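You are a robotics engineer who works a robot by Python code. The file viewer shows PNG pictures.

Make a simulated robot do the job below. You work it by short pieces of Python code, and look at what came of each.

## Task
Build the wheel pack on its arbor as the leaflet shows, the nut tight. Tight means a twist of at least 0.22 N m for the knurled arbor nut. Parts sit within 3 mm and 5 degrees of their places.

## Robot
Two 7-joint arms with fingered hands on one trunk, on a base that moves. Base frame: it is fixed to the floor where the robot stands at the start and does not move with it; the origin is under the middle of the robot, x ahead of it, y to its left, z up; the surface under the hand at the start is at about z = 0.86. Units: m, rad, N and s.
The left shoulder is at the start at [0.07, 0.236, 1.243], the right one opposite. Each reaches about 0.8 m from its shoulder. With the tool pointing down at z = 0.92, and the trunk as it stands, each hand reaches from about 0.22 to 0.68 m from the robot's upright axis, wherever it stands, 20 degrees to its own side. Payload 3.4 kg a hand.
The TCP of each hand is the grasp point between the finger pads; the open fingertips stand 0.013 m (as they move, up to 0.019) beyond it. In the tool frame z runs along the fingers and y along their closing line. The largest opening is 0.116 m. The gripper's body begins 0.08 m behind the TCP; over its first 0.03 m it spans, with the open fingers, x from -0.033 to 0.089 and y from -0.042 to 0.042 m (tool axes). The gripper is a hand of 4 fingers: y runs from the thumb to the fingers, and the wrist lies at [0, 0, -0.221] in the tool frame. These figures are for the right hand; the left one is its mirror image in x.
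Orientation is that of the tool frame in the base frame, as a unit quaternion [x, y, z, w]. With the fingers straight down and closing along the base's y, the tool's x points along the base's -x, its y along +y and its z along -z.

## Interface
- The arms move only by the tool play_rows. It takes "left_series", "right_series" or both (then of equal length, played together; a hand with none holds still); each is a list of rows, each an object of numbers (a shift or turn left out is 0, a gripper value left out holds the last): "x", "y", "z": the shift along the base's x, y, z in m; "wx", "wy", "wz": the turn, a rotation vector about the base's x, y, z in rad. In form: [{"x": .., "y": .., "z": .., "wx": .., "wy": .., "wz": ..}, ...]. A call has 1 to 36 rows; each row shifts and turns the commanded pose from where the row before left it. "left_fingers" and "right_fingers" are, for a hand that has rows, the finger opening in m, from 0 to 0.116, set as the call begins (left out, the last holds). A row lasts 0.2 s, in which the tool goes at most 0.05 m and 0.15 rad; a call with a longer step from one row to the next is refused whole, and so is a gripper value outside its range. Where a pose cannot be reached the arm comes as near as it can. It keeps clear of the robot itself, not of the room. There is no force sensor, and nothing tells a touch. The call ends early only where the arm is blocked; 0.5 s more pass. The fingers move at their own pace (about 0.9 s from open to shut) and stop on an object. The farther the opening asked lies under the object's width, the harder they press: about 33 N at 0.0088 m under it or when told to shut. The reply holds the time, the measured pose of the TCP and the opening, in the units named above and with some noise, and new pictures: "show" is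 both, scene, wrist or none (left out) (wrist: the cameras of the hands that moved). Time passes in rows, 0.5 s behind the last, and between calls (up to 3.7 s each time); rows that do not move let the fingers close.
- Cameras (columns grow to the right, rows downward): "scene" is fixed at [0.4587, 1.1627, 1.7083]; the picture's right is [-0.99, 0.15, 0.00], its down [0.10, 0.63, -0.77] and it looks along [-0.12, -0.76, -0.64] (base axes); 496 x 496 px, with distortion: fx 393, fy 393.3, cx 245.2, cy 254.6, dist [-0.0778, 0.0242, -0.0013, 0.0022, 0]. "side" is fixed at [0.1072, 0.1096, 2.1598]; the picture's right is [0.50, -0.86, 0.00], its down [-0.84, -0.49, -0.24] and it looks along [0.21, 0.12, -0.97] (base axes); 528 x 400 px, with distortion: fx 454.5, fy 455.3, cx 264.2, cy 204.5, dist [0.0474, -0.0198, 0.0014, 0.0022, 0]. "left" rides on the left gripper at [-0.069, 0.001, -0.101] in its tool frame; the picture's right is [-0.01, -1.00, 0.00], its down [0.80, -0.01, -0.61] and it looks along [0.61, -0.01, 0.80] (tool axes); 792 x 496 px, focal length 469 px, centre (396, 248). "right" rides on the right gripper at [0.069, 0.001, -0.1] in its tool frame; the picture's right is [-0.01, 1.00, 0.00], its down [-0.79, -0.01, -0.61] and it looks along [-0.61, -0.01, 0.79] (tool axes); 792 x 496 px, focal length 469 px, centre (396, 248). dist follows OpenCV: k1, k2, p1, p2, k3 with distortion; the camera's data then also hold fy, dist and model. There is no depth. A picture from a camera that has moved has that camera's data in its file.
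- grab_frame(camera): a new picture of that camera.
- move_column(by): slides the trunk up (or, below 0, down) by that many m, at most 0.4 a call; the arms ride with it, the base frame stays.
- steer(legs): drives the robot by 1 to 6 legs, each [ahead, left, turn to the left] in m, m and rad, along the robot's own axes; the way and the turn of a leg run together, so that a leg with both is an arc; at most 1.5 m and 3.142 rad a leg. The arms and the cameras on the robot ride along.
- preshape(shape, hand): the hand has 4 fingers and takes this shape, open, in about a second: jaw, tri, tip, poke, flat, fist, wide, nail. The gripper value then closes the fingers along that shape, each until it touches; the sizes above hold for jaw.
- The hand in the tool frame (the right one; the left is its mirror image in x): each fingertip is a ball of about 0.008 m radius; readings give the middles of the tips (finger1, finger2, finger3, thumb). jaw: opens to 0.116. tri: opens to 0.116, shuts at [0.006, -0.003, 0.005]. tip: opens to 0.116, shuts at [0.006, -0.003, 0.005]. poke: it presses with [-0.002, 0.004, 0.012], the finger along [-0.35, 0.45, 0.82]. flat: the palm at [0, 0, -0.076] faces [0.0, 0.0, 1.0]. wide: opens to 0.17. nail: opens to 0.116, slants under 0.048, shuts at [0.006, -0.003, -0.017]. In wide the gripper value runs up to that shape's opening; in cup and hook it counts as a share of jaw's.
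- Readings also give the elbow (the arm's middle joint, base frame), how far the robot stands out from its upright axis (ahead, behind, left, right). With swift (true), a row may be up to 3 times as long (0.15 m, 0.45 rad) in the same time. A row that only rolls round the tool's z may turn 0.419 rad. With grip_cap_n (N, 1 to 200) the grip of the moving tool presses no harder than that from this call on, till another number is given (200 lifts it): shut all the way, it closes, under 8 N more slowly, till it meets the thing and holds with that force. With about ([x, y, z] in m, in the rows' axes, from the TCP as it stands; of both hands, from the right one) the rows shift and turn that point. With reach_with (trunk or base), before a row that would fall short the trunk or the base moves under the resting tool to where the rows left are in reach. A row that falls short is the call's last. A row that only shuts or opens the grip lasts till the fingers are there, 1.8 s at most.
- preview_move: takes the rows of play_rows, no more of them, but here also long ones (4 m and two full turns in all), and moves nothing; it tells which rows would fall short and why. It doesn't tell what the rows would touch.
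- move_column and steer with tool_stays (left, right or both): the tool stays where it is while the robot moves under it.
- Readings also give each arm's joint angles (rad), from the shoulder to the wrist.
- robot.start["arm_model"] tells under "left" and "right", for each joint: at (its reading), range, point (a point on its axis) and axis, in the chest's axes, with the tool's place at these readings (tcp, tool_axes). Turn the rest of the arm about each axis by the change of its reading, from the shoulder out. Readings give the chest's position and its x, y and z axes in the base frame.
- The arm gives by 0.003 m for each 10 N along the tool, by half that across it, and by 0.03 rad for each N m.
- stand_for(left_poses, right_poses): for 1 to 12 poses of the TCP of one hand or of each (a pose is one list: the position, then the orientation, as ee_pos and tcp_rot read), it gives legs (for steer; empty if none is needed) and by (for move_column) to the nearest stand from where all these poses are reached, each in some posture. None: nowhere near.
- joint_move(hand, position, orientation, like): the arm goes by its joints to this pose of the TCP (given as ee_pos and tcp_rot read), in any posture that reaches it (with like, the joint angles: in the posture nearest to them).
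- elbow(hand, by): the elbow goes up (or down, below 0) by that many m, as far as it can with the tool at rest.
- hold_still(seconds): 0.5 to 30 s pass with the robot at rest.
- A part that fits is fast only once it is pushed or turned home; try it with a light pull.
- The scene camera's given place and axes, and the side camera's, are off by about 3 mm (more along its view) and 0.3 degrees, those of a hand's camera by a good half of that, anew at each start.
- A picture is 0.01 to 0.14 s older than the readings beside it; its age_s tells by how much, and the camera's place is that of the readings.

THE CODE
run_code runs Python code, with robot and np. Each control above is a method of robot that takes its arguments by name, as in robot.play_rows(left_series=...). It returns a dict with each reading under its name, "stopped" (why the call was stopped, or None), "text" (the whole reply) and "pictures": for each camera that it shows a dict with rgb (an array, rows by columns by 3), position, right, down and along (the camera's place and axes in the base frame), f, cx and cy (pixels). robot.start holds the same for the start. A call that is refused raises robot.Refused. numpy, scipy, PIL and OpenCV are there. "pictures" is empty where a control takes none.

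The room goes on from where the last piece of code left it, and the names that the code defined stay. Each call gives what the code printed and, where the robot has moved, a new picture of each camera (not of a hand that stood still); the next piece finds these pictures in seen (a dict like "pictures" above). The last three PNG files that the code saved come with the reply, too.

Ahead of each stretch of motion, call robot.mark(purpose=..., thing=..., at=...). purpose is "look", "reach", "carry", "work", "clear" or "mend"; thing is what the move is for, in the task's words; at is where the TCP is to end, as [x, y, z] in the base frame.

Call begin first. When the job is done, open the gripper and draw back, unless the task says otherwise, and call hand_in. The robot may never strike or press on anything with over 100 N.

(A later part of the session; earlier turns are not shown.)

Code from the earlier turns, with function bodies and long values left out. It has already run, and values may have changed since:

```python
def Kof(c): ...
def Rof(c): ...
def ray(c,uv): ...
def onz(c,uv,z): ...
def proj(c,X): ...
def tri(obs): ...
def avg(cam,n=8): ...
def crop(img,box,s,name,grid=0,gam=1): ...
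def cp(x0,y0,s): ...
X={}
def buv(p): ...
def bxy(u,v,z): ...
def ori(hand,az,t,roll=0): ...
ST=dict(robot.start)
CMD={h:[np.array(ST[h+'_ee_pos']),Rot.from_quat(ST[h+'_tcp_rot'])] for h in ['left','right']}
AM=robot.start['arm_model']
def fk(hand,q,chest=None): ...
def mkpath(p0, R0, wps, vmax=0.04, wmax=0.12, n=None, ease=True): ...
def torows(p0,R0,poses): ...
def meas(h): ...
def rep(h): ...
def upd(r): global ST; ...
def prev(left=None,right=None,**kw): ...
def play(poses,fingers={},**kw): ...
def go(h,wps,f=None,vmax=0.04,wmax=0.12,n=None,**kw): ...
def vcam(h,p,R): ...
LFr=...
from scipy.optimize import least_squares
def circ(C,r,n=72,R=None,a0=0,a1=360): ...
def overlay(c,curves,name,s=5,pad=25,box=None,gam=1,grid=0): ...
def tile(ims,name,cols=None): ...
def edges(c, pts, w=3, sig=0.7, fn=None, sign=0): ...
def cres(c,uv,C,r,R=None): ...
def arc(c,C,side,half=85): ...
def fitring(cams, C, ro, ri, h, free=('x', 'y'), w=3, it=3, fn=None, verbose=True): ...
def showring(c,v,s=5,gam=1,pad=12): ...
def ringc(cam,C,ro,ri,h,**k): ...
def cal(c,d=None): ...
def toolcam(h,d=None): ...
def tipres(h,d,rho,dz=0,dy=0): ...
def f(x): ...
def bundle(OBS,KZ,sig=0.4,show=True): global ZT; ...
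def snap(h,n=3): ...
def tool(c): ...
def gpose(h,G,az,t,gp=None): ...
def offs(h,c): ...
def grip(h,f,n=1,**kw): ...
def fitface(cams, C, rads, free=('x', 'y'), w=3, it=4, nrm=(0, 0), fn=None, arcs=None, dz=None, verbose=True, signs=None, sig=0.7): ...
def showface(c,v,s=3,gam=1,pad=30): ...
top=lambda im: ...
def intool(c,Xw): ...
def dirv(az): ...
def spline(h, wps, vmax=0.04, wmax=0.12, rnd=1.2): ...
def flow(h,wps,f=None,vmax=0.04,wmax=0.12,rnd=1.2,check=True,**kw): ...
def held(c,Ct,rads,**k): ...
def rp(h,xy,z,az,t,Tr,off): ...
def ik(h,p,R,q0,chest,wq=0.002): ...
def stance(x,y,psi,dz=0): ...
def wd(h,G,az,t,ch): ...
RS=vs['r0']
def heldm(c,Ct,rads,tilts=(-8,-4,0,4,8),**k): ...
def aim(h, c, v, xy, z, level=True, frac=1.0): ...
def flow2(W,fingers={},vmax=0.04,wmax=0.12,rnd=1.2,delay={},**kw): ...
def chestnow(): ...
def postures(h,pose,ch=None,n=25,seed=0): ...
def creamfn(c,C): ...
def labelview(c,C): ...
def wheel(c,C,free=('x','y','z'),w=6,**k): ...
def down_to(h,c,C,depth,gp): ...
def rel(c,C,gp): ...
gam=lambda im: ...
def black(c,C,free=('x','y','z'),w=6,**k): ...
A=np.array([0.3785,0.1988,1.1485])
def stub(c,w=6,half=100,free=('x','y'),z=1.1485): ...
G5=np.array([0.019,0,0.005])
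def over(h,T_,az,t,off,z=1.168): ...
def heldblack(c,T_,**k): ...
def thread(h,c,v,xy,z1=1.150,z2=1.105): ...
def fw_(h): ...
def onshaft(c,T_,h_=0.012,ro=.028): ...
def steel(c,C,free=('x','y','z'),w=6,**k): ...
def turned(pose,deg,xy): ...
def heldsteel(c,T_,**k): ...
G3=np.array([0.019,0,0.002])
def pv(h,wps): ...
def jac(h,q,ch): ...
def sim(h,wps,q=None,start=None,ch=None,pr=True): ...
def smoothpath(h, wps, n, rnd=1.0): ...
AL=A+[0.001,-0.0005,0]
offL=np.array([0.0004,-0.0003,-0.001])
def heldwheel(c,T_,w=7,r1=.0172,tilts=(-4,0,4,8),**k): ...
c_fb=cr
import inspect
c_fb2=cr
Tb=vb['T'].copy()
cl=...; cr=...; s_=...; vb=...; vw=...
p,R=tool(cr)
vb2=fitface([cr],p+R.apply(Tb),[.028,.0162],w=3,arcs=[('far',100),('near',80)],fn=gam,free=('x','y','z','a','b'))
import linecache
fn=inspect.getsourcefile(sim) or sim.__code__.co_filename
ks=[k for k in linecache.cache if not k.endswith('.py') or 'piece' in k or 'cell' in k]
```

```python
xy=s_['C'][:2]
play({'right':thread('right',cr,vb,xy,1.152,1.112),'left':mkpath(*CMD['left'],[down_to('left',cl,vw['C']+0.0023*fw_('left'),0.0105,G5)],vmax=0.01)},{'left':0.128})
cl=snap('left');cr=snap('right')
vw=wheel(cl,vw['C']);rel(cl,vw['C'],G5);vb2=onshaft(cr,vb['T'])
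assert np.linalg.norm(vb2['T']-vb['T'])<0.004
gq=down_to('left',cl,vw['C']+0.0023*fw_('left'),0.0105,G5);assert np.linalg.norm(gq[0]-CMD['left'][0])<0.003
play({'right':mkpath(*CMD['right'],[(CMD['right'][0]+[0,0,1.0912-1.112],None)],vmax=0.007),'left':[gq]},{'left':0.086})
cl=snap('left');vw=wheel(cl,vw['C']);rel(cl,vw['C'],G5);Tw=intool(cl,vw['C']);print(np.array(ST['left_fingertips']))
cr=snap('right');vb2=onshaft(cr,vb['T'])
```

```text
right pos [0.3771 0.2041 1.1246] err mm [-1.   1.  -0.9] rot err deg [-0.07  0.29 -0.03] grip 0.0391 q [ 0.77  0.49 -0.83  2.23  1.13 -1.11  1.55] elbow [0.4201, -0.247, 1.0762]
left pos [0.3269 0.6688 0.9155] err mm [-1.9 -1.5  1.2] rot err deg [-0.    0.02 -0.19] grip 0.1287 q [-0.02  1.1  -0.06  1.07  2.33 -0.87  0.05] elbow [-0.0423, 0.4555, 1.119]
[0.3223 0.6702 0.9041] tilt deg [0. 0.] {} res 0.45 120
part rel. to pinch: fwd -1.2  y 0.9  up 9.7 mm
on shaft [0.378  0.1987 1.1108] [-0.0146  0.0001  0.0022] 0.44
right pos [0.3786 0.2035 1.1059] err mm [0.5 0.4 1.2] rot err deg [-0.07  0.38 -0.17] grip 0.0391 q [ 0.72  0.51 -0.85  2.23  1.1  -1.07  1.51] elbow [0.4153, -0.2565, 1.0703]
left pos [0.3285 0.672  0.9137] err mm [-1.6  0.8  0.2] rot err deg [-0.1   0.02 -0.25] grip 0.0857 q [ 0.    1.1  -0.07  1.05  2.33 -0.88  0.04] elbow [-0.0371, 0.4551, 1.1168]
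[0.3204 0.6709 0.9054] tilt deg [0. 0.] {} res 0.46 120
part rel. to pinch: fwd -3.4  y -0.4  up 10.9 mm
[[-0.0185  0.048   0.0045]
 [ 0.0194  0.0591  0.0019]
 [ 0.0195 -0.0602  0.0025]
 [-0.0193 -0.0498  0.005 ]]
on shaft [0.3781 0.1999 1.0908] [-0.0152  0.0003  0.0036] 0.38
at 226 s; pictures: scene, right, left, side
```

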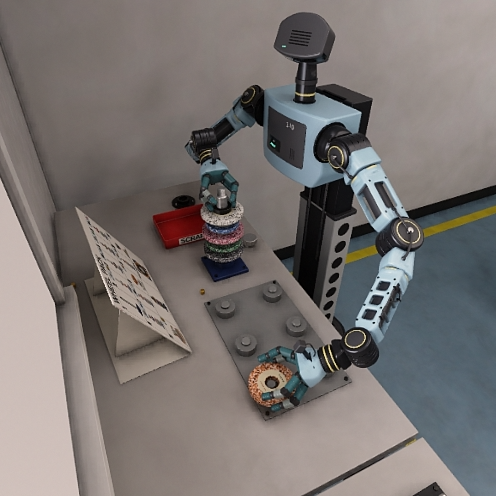

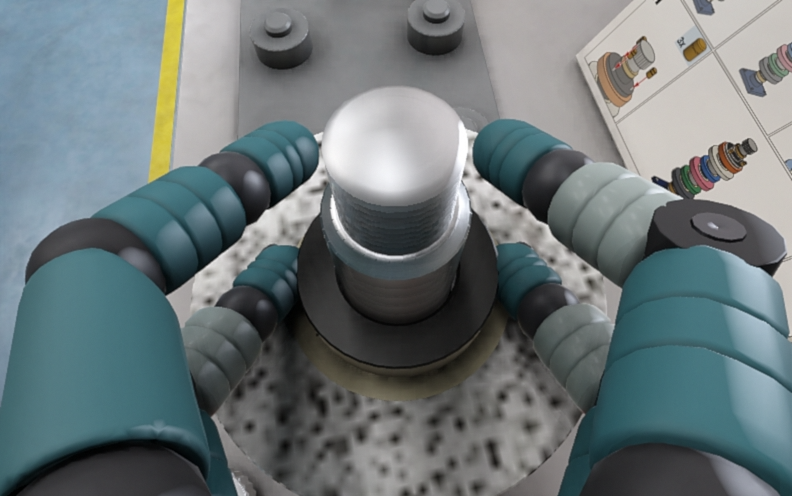

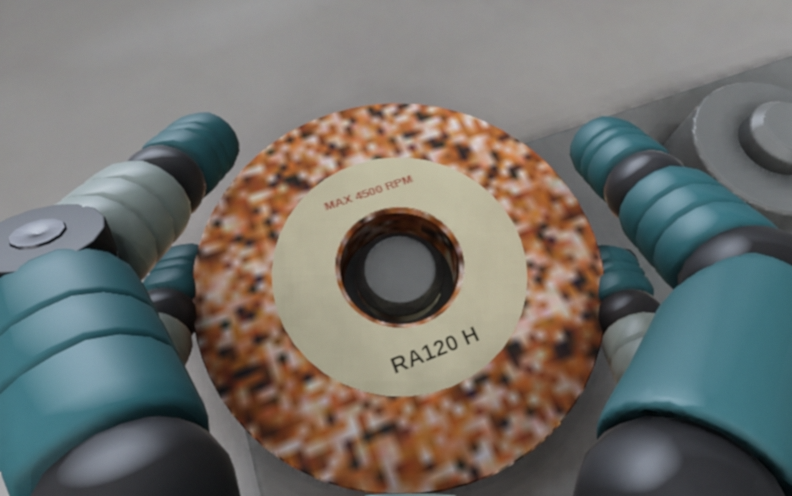

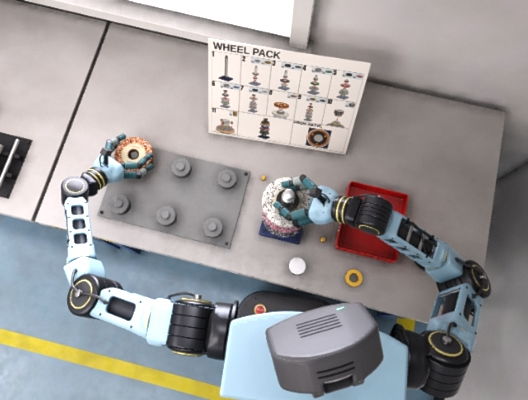

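```python
robot.mark(purpose='carry',thing='orange wheel (left hand); the right hand lets the spacer go',at=rp('left',A,1.108,-60,61,Tw,offL)[0].tolist())
play({'right':[tuple(CMD['right'])],'left':[tuple(CMD['left'])]+mkpath(*CMD['left'],[(CMD['left'][0]+[0,0,0.03],None)],vmax=0.006)},{'right':0.08})
print(np.array(ST['left_fingertips']),np.array(ST['right_fingertips']))
cl=snap('left');vw=heldwheel(cl,Tw);rel(cl,vw['C'],G3)
cr=snap('right');vb2=onshaft(cr,vb['T'])
```

```text
right pos [0.3778 0.2044 1.1054] err mm [-0.3  1.3  0.7] rot err deg [-0.15  0.44 -0.13] grip 0.0802 q [ 0.72  0.51 -0.85  2.23  1.1  -1.07  1.51] elbow [0.4153, -0.2565, 1.0703]
left pos [0.3294 0.6715 0.9455] err mm [-0.7  0.3  2. ] rot err deg [-0.1   0.02 -0.25] grip 0.0889 q [-0.09  1.17  0.    1.15  2.35 -0.85  0.12] elbow [-0.0535, 0.458, 1.1349]
[[-0.0192  0.0502  0.0058]
 [ 0.0186  0.0588  0.0031]
 [ 0.0183 -0.0583  0.0029]
 [-0.0197 -0.0506  0.0052]] [[ 0.0192  0.0476  0.0042]
 [-0.0188  0.0483  0.0043]
 [-0.0193 -0.0479  0.005 ]
 [ 0.0192 -0.0478  0.0045]]
held [0.3226 0.6689 0.9351] in tool [ 0.0113 -0.0004 -0.0022] about tool y 2.0, other -0.2 res 0.46
part rel. to pinch: fwd 0.1  y -0.4  up 8.8 mm
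on shaft [0.3786 0.2011 1.0924] [-0.0142 -0.0001  0.004 ] 0.49
at 230 s; pictures: scene, right, left, side
```

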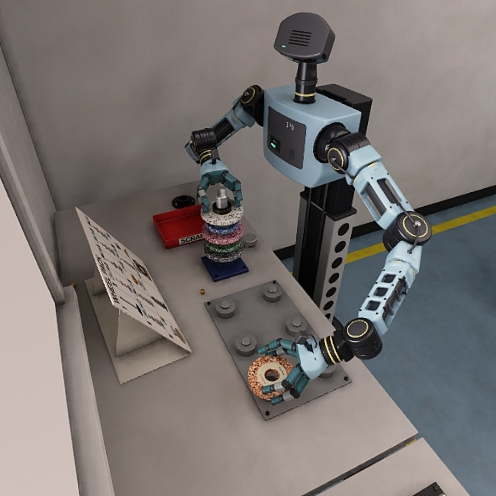

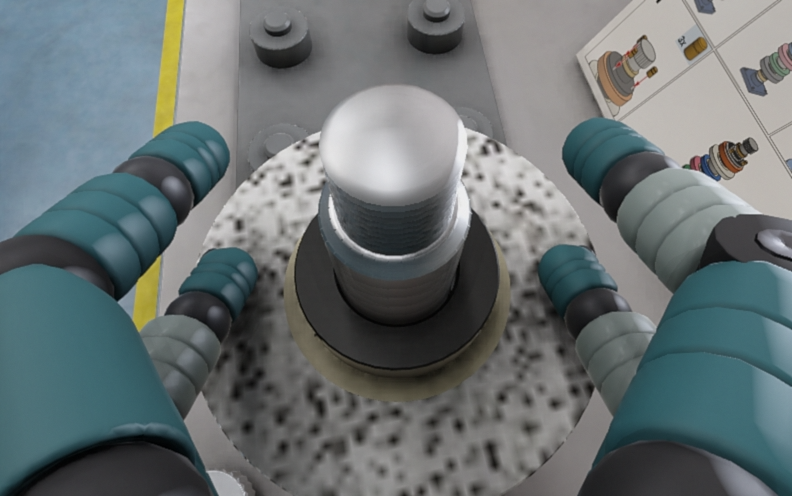

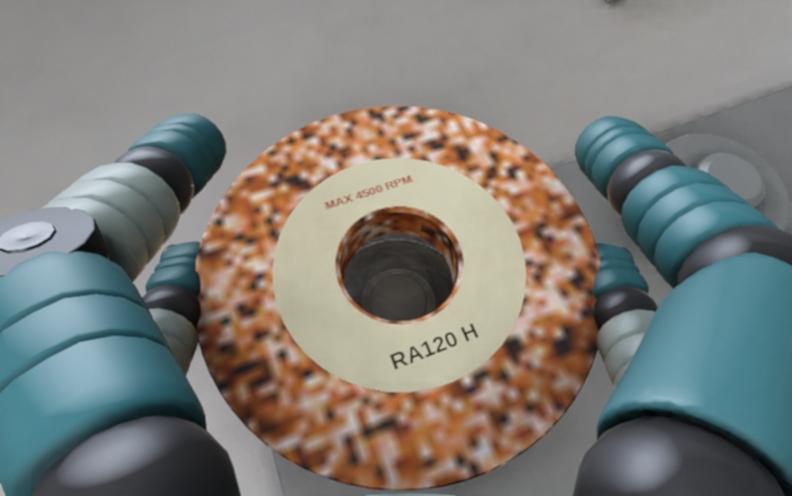

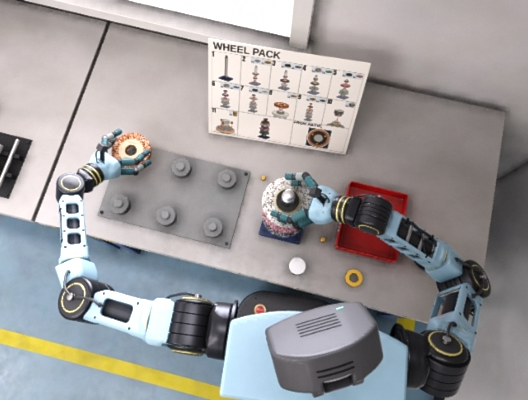

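```python
Tw=vw['T']
F=X['flangeB']
ims=[]
for c in [c_fb,c_fb2]:
    uv=proj(c,F);print(uv)
ims=[crop(c_fb2,(480,0,730,190),5,'a.png',grid=20,gam=0.5)]
uv=proj(c_fb,F)
crop(c_fb,(uv[0]-130,0,uv[0]+130,200),5,'b.png',grid=20,gam=0.5)
sdn=snap('side',8);uv=proj(sdn,F);crop(sdn,(uv[0]-30,uv[1]-30,uv[0]+30,uv[1]+30),12,'c.png',grid=10,gam=0.5)
```

```text
[617.7704  58.876 ]
[613.8682  44.7654]
at 230 s; pictures: a.png, b.png, c.png
```

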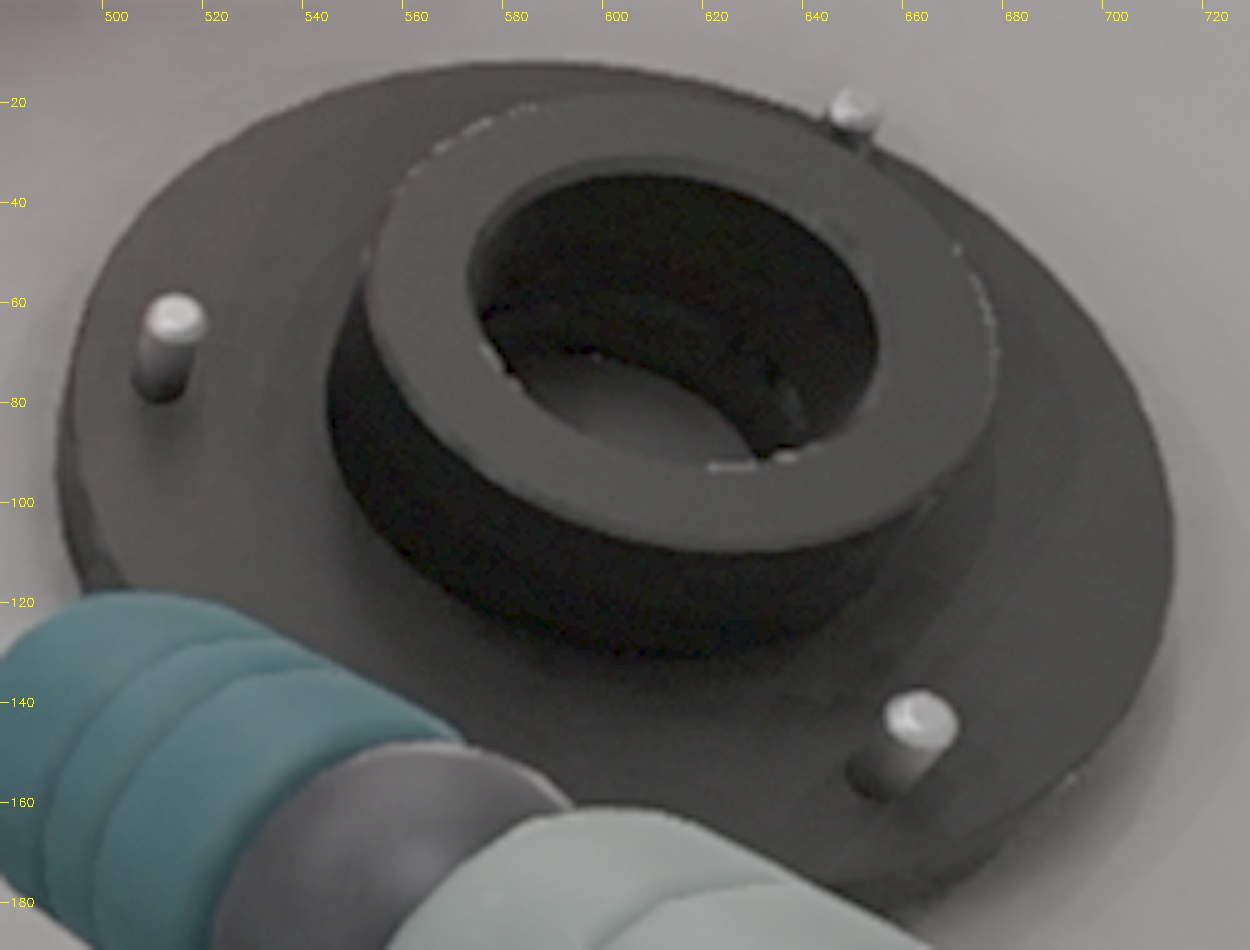

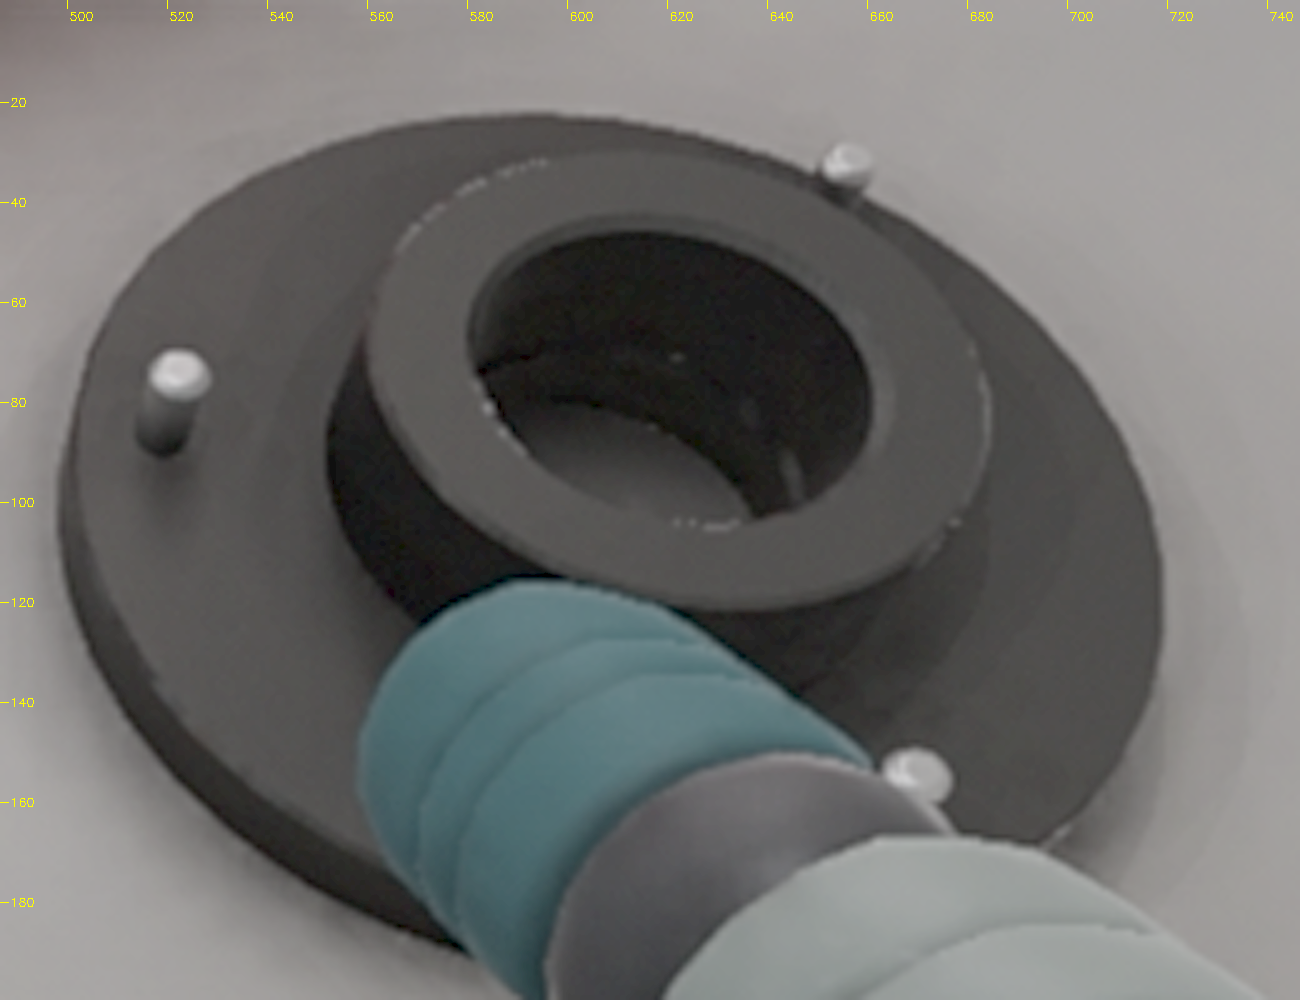

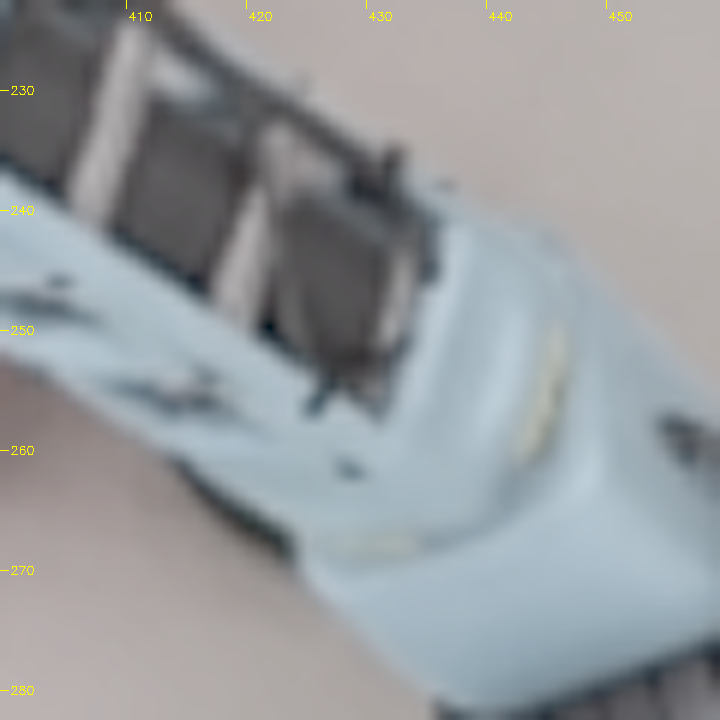

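```python
def px(l,x0,y0,s): return np.array(l,float)/s+[x0-.5,y0-.5]
c=c_fb2
dt=px([(72,400),(120,240),(250,128),(520,62),(750,95),(1000,228),(1130,385),(1174,540),(1150,670),(1070,778)],480,0,5)
ht=px([(368,280),(430,155),(620,92),(860,152),(995,340),(920,505),(730,550),(520,492),(400,385)],480,0,5)
hb=px([(328,410),(370,520),(500,610),(680,656),(800,630)],480,0,5)
db=px([(56,470),(70,550),(88,595),(1000,850),(930,905)],480,0,5)
bo=px([(640,175),(520,210),(480,290),(780,212),(875,340)],480,0,5)
pt=px([(175,315),(922,720),(853,110)],480,0,5);pb=px([(160,380),(876,773)],480,0,5)
def rr_(uv,z,C,r): return np.linalg.norm(onz(c,uv,z)[:,:2]-C,axis=1)-r
def f(x):
    C=x[:2];rd,zd,rh,zh,rb,rp_,zp,yaw=x[2:]
    P=np.array([[*(C+rp_*dirv(yaw+k)[:2]),zp] for k in (0,120,240)]);Pb=P[:2].copy();Pb[:,2]=zd
    return np.r_[rr_(dt,zd,C,rd),rr_(db,0.8605,C,rd),rr_(ht,zh,C,rh),rr_(hb,zd,C,rh),rr_(bo,zh-0.001,C,rb),(proj(c,P)-pt).ravel()*4e-4,(proj(c,Pb)-pb).ravel()*4e-4]
s=least_squares(f,[.498,-.204,.044,.868,.025,.884,.016,.038,.876,170],x_scale=[1e-3]*9+[1]);print(np.round(s.x,4),np.round(s.fun*1e3,1))
crop(LFr,(0,0,3000,3000),1,'a.png');print(LFr.shape)
```

```text
[  0.4978  -0.2094   0.0458   0.8699   0.0245   0.8835   0.0158   0.0385   0.877  160.8363] [ 0.4  0.4 -0.1 -0.3 -0.4 -0.6 -0.6 -0.2  0.2  0.6  0.2 -0.4 -0.8  0.5  1.2  0.3  0.1  0.2  0.6 -0.1  0.6  0.4  0.4  0.4 -0.2 -0.3 -1.4 -0.5 -0.4  0.2  0.2
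 -0.3  0.1 -0.2  0.3  0.4  0.   0.   0.5 -0.   0.1  0.3  0.1  0.3]
(1280, 1740, 3)
at 230 s; pictures: a.png
```

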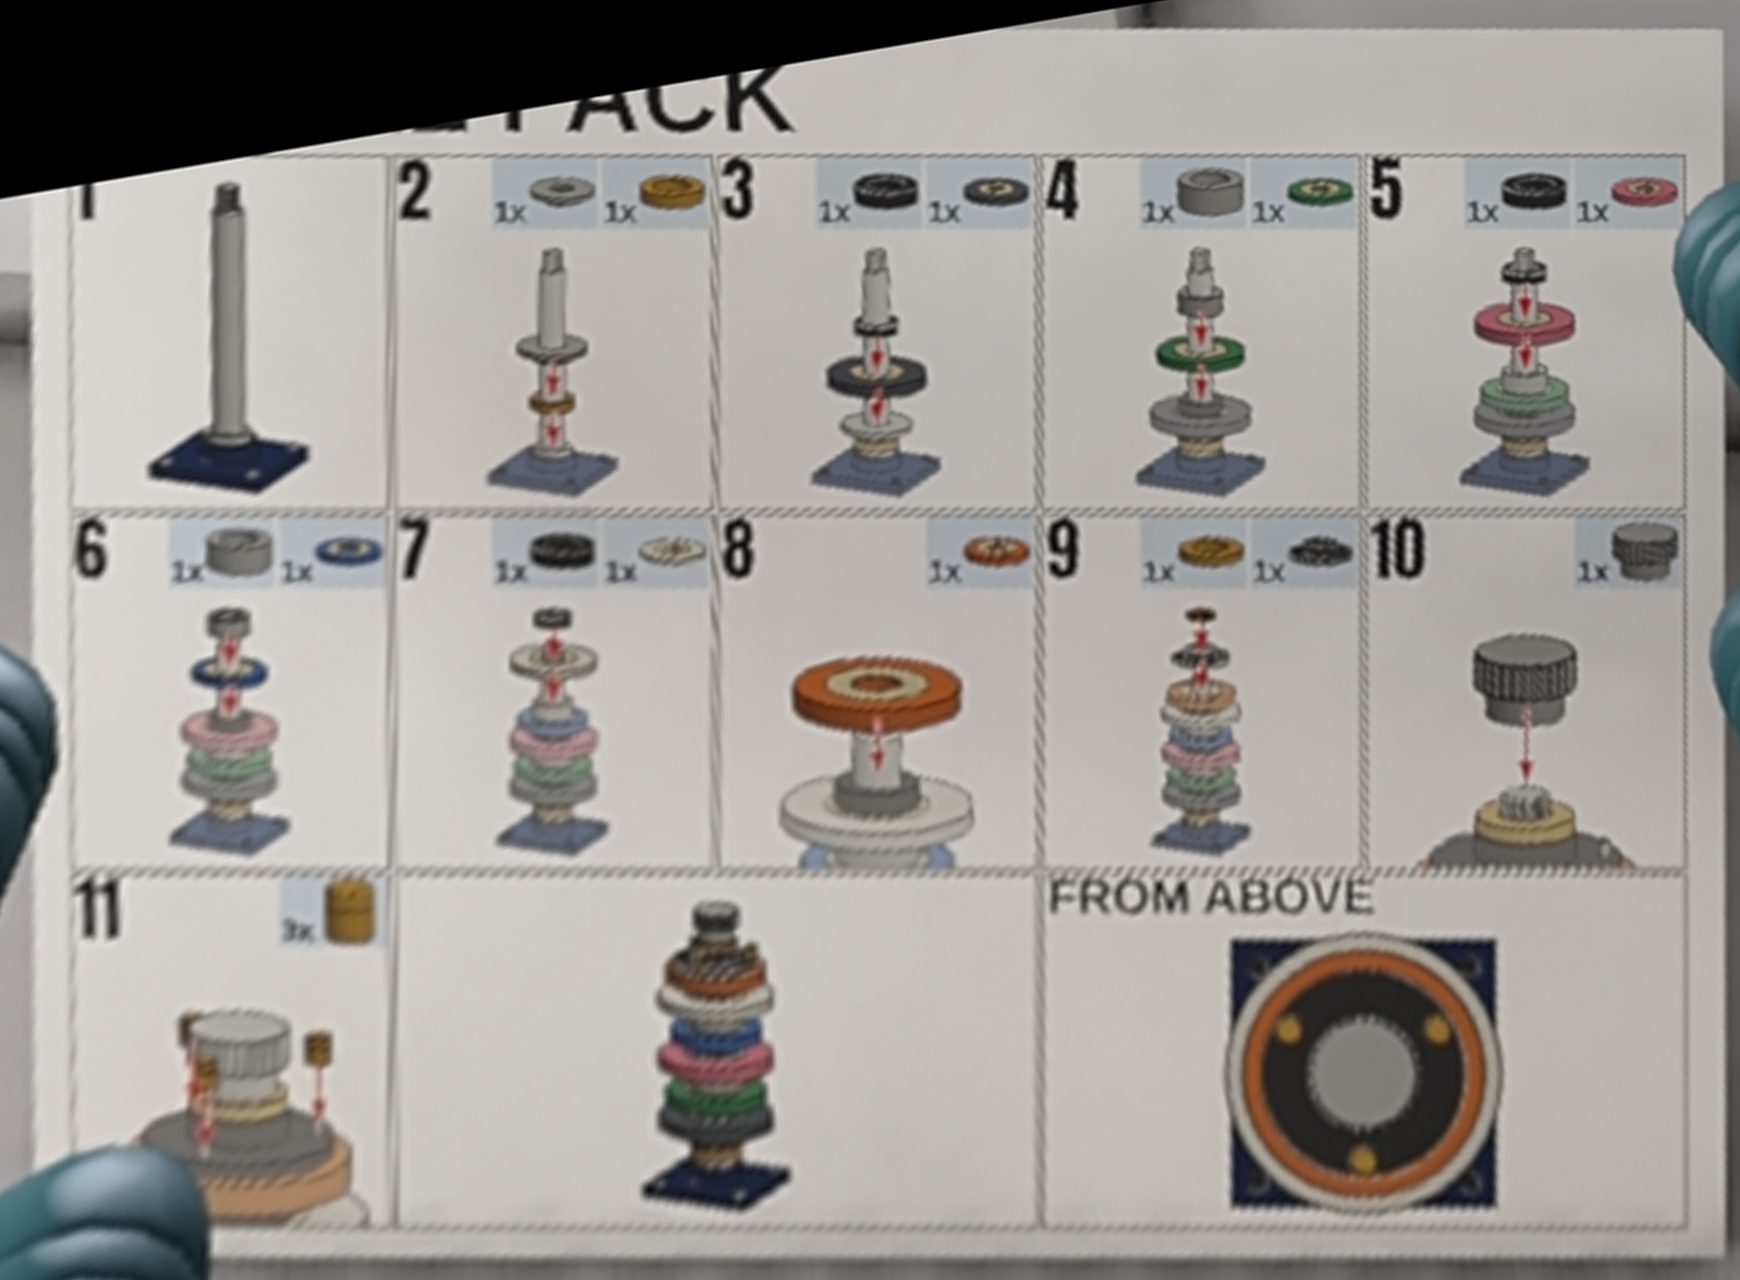

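```python
print(np.round(AM['right']['range'],2).tolist(),np.round(AM['left']['range'],2).tolist())
F=np.array([0.4978,-0.2085,0.8835]);YAWF=160.8
for az,t in [(95,60),(92,55),(48,60)]:
    print('az',az,t)
    WR=[gpose('right',[0.397,0.11,1.105],100,62),gpose('right',[0.47,-0.08,1.02],(100+az)/2,t),gpose('right',F+[0,0,0.03],az,t),gpose('right',F-[0,0,0.006],az,t)]
    WB=[gpose('right',F+[0,0,0.08],az,t),gpose('right',[0.48,-0.05,1.08],az+15,t),gpose('right',[0.43,0.11,1.195],az+32,t),gpose('right',[A[0],A[1],1.195],az+35,t),gpose('right',[A[0],A[1],1.125],az+35,t)]
    sim('right',WR+WB);pv('right',WR+WB)
WL=[turned(aim('left',cl,vw,xy_,z),d,xy_) for xy_,z,d in [((0.315,0.62),1.0,-8),((0.305,0.46),1.12,-32),((0.325,0.305),1.19,-50),(AL,1.192,-55),(AL,1.172,-55)]]
WE=[turned(aim('left',cl,vw,AL,1.108),-55,AL)]
sim('left',WL+WE);pv('left',WL+WE)
```

```text
[[-1.15, 2.97], [-0.4, 2.57], [-2.57, 2.57], [0.03, 2.51], [-2.86, 2.86], [-2.01, 2.01], [-3.0, 3.0]] [[-1.15, 2.97], [-0.4, 2.57], [-2.57, 2.57], [0.03, 2.51], [-2.86, 2.86], [-2.01, 2.01], [-3.0, 3.0]]
az 95 60
[0.396 0.114 1.124] [ 0.57  0.84 -0.59  2.4   1.42 -1.01  1.36] err 0.0004 elbow [ 0.39 -0.35  1.09]
[ 0.469 -0.075  1.039] [-0.56  1.08  0.43  2.23  2.02 -1.08  0.47] err 0.0002 elbow [ 0.26 -0.46  1.13]
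[ 0.497 -0.203  0.932] [-0.66  0.91  0.48  1.78  2.07 -1.33 -0.03] err 0.0002 elbow [ 0.22 -0.45  1.1 ]
[ 0.497 -0.203  0.896] [-0.59  0.89  0.36  1.69  2.05 -1.31 -0.12] err 0.0002 elbow [ 0.23 -0.45  1.09]
[ 0.497 -0.203  0.982] [-0.72  0.92  0.63  1.89  2.1  -1.37  0.09] err 0.0002 elbow [ 0.22 -0.46  1.11]
[ 0.478 -0.045  1.099] [ 0.14  1.4  -0.18  2.09  2.35 -1.1   0.37] err 0.0051 elbow [ 0.34 -0.45  1.2 ]
[0.427 0.114 1.214] [ 1.06  0.64 -0.67  1.87  2.03 -1.42  0.89] err 0.0003 elbow [ 0.46 -0.28  1.15]
[0.375 0.203 1.214] [ 1.17  0.38 -0.84  1.78  1.89 -1.32  0.98] err 0.0002 elbow [ 0.47 -0.2   1.16]
[0.375 0.203 1.144] [ 1.02  0.42 -0.9   1.82  1.82 -1.25  0.87] err 0.0001 elbow [ 0.45 -0.22  1.12]
right every row is in reach
az 92 55
[0.396 0.114 1.124] [ 0.57  0.84 -0.59  2.4   1.42 -1.01  1.36] err 0.0004 elbow [ 0.39 -0.35  1.09]
[ 0.469 -0.073  1.038] [-0.57  1.13  0.45  2.28  1.94 -1.06  0.59] err 0.0003 elbow [ 0.27 -0.46  1.14]
[ 0.498 -0.202  0.932] [-0.71  0.89  0.53  1.88  1.97 -1.27  0.08] err 0.0002 elbow [ 0.21 -0.46  1.11]
[ 0.498 -0.202  0.896] [-0.66  0.88  0.42  1.79  1.95 -1.24 -0.  ] err 0.0002 elbow [ 0.22 -0.45  1.1 ]
[ 0.498 -0.202  0.982] [-0.76  0.91  0.69  1.98  2.01 -1.33  0.2 ] err 0.0002 elbow [ 0.21 -0.46  1.12]
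[ 0.478 -0.043  1.098] [-0.37  1.65  0.28  2.15  2.48 -0.93  0.34] err 0.0014 elbow [ 0.34 -0.45  1.26]
[0.426 0.116 1.213] [-0.91  2.31  1.1   1.9   2.85 -0.92  0.4 ] err 0.0003 elbow [ 0.43 -0.32  1.36]
[0.374 0.204 1.213] [-1.15  2.55  1.39  1.83  2.63 -0.81  0.65] err 0.0299 elbow [ 0.46 -0.25  1.34]
[0.374 0.204 1.143] [-1.15  2.55  1.2   1.91  2.72 -0.64  0.46] err 0.0112 elbow [ 0.46 -0.25  1.33]
right every row is in reach
az 48 60
[0.396 0.114 1.124] [ 0.57  0.84 -0.59  2.4   1.42 -1.01  1.36] err 0.0004 elbow [ 0.39 -0.35  1.09]
[ 0.471 -0.075  1.039] [-0.87  0.91  0.62  2.5   1.63 -0.79  0.89] err 0.0013 elbow [ 0.2  -0.47  1.13]
[ 0.501 -0.205  0.932] [-1.06  0.5   0.61  2.29  1.61 -0.6   0.56] err 0.0002 elbow [ 0.09 -0.42  1.11]
[ 0.501 -0.205  0.896] [-0.99  0.48  0.51  2.19  1.63 -0.58  0.44] err 0.0003 elbow [ 0.09 -0.42  1.09]
[ 0.501 -0.205  0.982] [-1.12  0.51  0.77  2.42  1.6  -0.66  0.72] err 0.0003 elbow [ 0.08 -0.43  1.13]
[ 0.482 -0.045  1.099] [-0.79  1.23  0.71  2.48  1.56 -0.66  1.38] err 0.039 elbow [ 0.27 -0.48  1.18]
[0.431 0.115 1.214] [-0.61  2.15  0.95  2.44  1.49 -0.39  2.22] err 0.0004 elbow [ 0.39 -0.37  1.37]
[0.379 0.204 1.214] [-0.78  2.54  1.18  2.31  1.12 -0.44  2.76] err 0.0003 elbow [ 0.42 -0.27  1.41]
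[0.379 0.204 1.144] [-1.07  2.54  1.19  2.35  0.7  -0.55  2.93] err 0.0002 elbow [ 0.46 -0.26  1.35]
right right hand would fall short: row 2, 3, 6, 7, 8, 9 (row 2: joint 4 at its end (1 is at the shoulder); short by 0.144 m and 0.297 rad; another posture of the arm reaches the last pose; with reach_with the robot looks for a place from which the rows are in reach)
[0.322 0.621 1.009] [-0.49  1.25  0.39  1.4   2.4  -0.91  0.18] err 0.0002 elbow [-0.09  0.46  1.16]
[0.312 0.458 1.129] [-0.72  1.17  0.9   1.91  2.28 -1.21  0.48] err 0.0002 elbow [-0.11  0.44  1.17]
[0.331 0.301 1.199] [-0.64  1.42  0.89  2.19  2.45 -1.09  0.65] err 0.0002 elbow [-0.08  0.47  1.22]
[0.385 0.194 1.201] [-0.73  1.88  0.88  2.24  2.67 -0.68  0.58] err 0.0002 elbow [0.01 0.49 1.31]
[0.385 0.194 1.181] [-0.78  1.88  0.85  2.25  2.66 -0.64  0.53] err 0.0001 elbow [0.01 0.49 1.3 ]
[0.385 0.194 1.117] [-0.95  1.88  0.81  2.26  2.65 -0.54  0.35] err 0.0002 elbow [0.02 0.49 1.29]
left every row is in reach
at 230 s; pictures: scene, side
```

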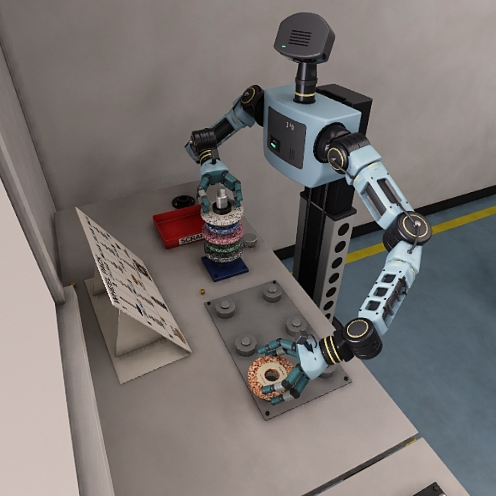

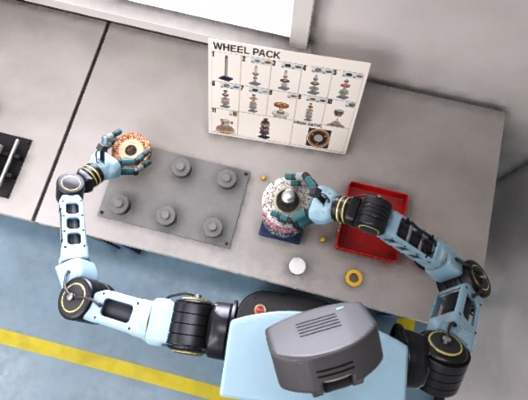

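```python
WR=[gpose('right',[0.397,0.11,1.10],100,62),gpose('right',[0.49,-0.06,1.0],98,62),gpose('right',F+[0,-0.0,0.06],97,62),gpose('right',F+[0,0,0.022],97,62)]
sim('right',WR)
if pv('right',WR):
    robot.mark(purpose='carry',thing='orange wheel (left hand); the right hand reaches for the black flange',at=WE[0][0].tolist())
    play({'left':smoothpath('left',WL,27),'right':spline('right',WR,0.028,0.11,0.9)},{'right':0.072})
    cl=snap('left');offs('left',cl);cr=snap('right');offs('right',cr)
    vw=heldwheel(cl,Tw);rel(cl,vw['C'],G3);s_=stub(cl)
    tile([overlay(cl,vw['curves'](cl)+s_['curves'](cl)+[circ(A,RS)],None,3,pad=10)],'a.png')
    uv=proj(cr,F);crop(cr,(uv[0]-160,uv[1]-130,uv[0]+160,uv[1]+200),4,'b.png',grid=20,gam=0.5)
```

```text
[0.396 0.114 1.119] [ 0.55  0.85 -0.6   2.4   1.42 -0.99  1.34] err 0.0004 elbow [ 0.39 -0.35  1.09]
[ 0.489 -0.056  1.019] [-0.38  1.19  0.15  2.11  2.12 -0.95  0.35] err 0.0002 elbow [ 0.29 -0.46  1.14]
[ 0.497 -0.204  0.963] [-0.71  0.97  0.54  1.8   2.17 -1.35 -0.03] err 0.0002 elbow [ 0.23 -0.46  1.12]
[ 0.497 -0.204  0.925] [-0.64  0.97  0.4   1.71  2.16 -1.32 -0.13] err 0.0002 elbow [ 0.23 -0.46  1.11]
right every row is in reach
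left pos [0.3847 0.1931 1.1824] err mm [-0.8 -0.7  1.8] rot err deg [ 0.13  0.11 -0.19] grip 0.0889 q [-0.78  1.86  0.88  2.26  2.63 -0.65  0.56] elbow [0.0054, 0.4864, 1.303]
right pos [ 0.4966 -0.2053  0.9263] err mm [-0.7 -1.3  1.7] rot err deg [-0.11  0.   -0.09] grip 0.071 q [-0.65  0.94  0.43  1.73  2.14 -1.34 -0.12] elbow [0.2292, -0.4582, 1.1102]
left true-cmd mm [-0.1 -2.1  0.2] deg [ 0.15  0.08 -0.02]
right true-cmd mm [-2.2 -1.8  1. ] deg [-0.12  0.06  0.06]
held [0.3819 0.1974 1.1715] in tool [ 0.0114 -0.0001 -0.0017] about tool y 2.9, other -0.0 res 0.27
part rel. to pinch: fwd 0.2  y -0.1  up 8.5 mm
[0.3799 0.1984 1.1485] tilt deg [0. 0.] {} res 0.33 60
at 236 s; pictures: scene, right, left, side, a.png, b.png
```

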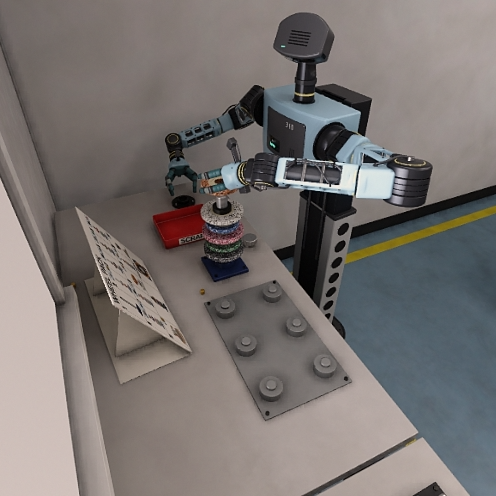

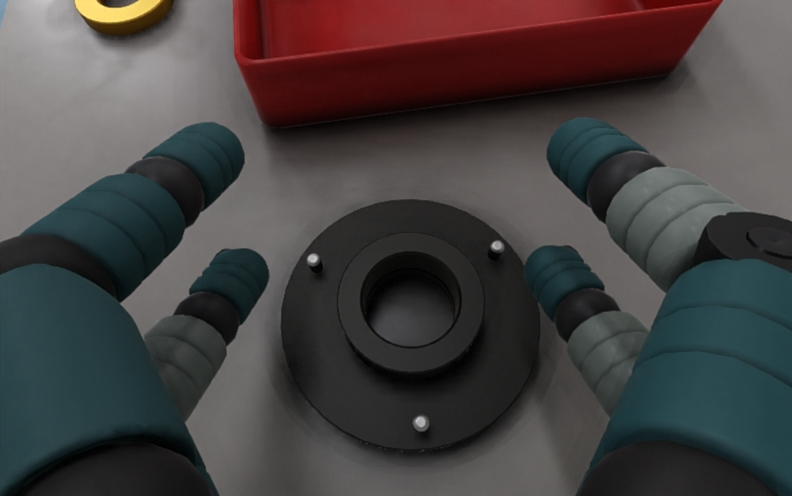

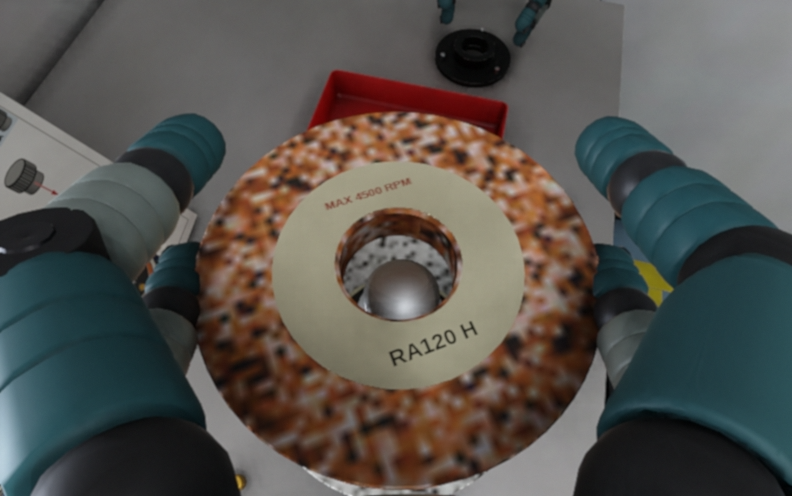

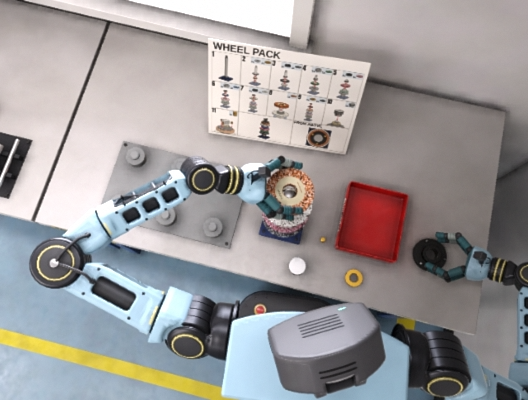

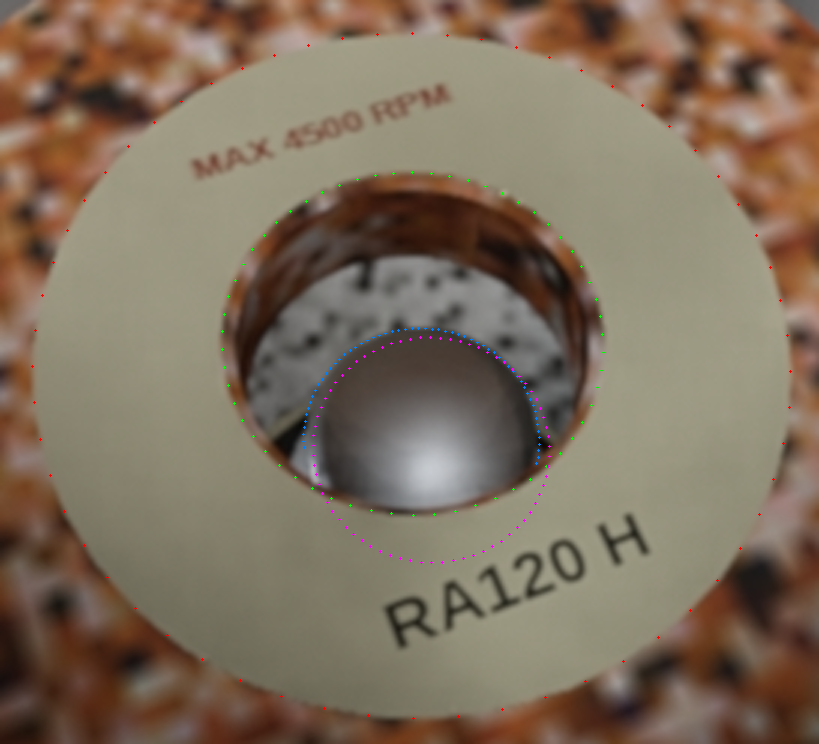

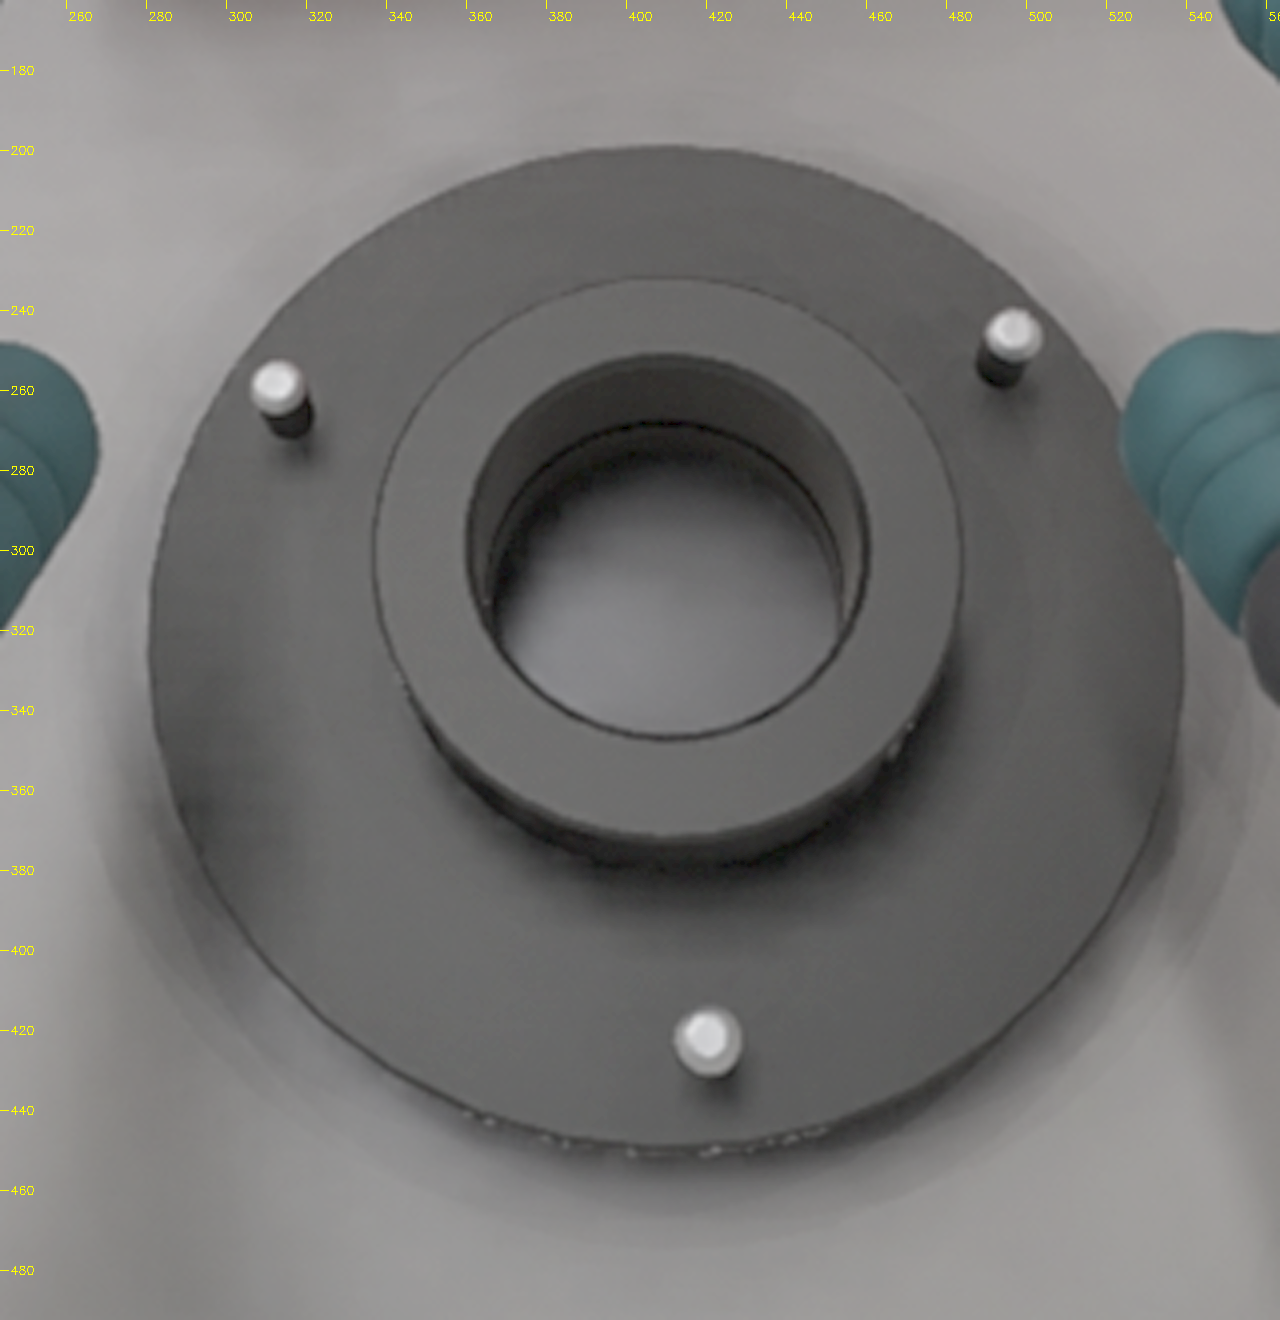

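```python
c_f3=cr
uv=proj(cr,F);x0,y0=int(uv[0]-160),int(uv[1]-130)
pt3=px([(278,386),(708,1040),(1013,334)],x0,y0,4)
dt3=px([(149,640),(200,440),(380,222),(665,145),(950,235),(1120,420),(1184,650),(1130,880),(1000,1035),(670,1146),(400,1080),(200,860)],x0,y0,4)
ht3=px([(373,540),(450,360),(660,276),(880,365),(963,560),(900,730),(670,836),(450,745)],x0,y0,4)
bo3=px([(466,545),(665,353),(869,545),(668,740)],x0,y0,4)
hb3=px([(670,868),(560,842),(800,832)],x0,y0,4)
def rr2(c,uv,z,C,r): return np.linalg.norm(onz(c,uv,z)[:,:2]-C,axis=1)-r
def f(x):
    C=x[:2];rd,zd,rh,zh,rb,rp_,zp,yaw,zb=x[2:11];C2=C+x[11:13]
    P=np.array([[*(C+rp_*dirv(yaw+k)[:2]),zp] for k in (0,120,240)]);P2=P+[*x[11:13],0];Pb=P2[:2].copy();Pb[:,2]=zd;c=c_fb2
    return np.r_[rr2(c,dt,zd,C2,rd),rr2(c,db,zb,C2,rd),rr2(c,ht,zh,C2,rh),rr2(c,hb,zd,C2,rh),(proj(c,P2)-pt).ravel()*4e-4,(proj(c,Pb)-pb).ravel()*4e-4,
       rr2(c_f3,dt3,zd,C,rd),rr2(c_f3,ht3,zh,C,rh),rr2(c_f3,bo3,zh,C,rb),rr2(c_f3,hb3,zd,C,rh),(proj(c_f3,P)-pt3).ravel()*4e-4,x[11:13]*0.3,(zb-0.8605)*0.5]
s=least_squares(f,[.498,-.208,.046,.87,.025,.884,.016,.038,.876,160,.8605,0,0],x_scale=[1e-3]*9+[1]+[1e-3]*3);print(np.round(s.x,4),np.round(s.fun*1e3,1))
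# washer from this view and the side view
crop(cr,(60,0,190,50),8,'a.png',grid=10,gam=0.7)
sdn=snap('side',8);uv=proj(sdn,X['brassB']);crop(sdn,(uv[0]-80,uv[1]-60,uv[0]+20,uv[1]+20),10,'b.png',grid=10)
```

```text
[  0.4998  -0.2092   0.0462   0.8689   0.0246   0.8827   0.0169   0.0388   0.8762 160.8454   0.8604  -0.0014   0.0005] [ 0.1  0.2 -0.2 -0.4 -0.5 -0.7 -0.7 -0.3  0.1  0.4  0.1 -0.3 -0.6  0.4  1.2  0.3  0.2  0.2  0.6 -0.1  0.6  0.5  0.4  0.5 -0.2 -0.4 -1.5 -0.6 -0.4  0.3  0.4
  0.1  0.1  0.5 -0.   0.   0.4  0.   0.4  0.1 -0.6  0.4  0.1 -0.4 -0.3  0.2  0.5  0.3  0.   0.5  0.1  0.   0.4  0.1  0.   0.1 -0.1 -0.2 -0.  -0.1  0.2 -0.
 -0.1  0.  -0.4 -0.1 -0.   0.  -0.  -0.2  0.   0.  -0.4  0.1 -0. ]
at 236 s; pictures: a.png, b.png
```

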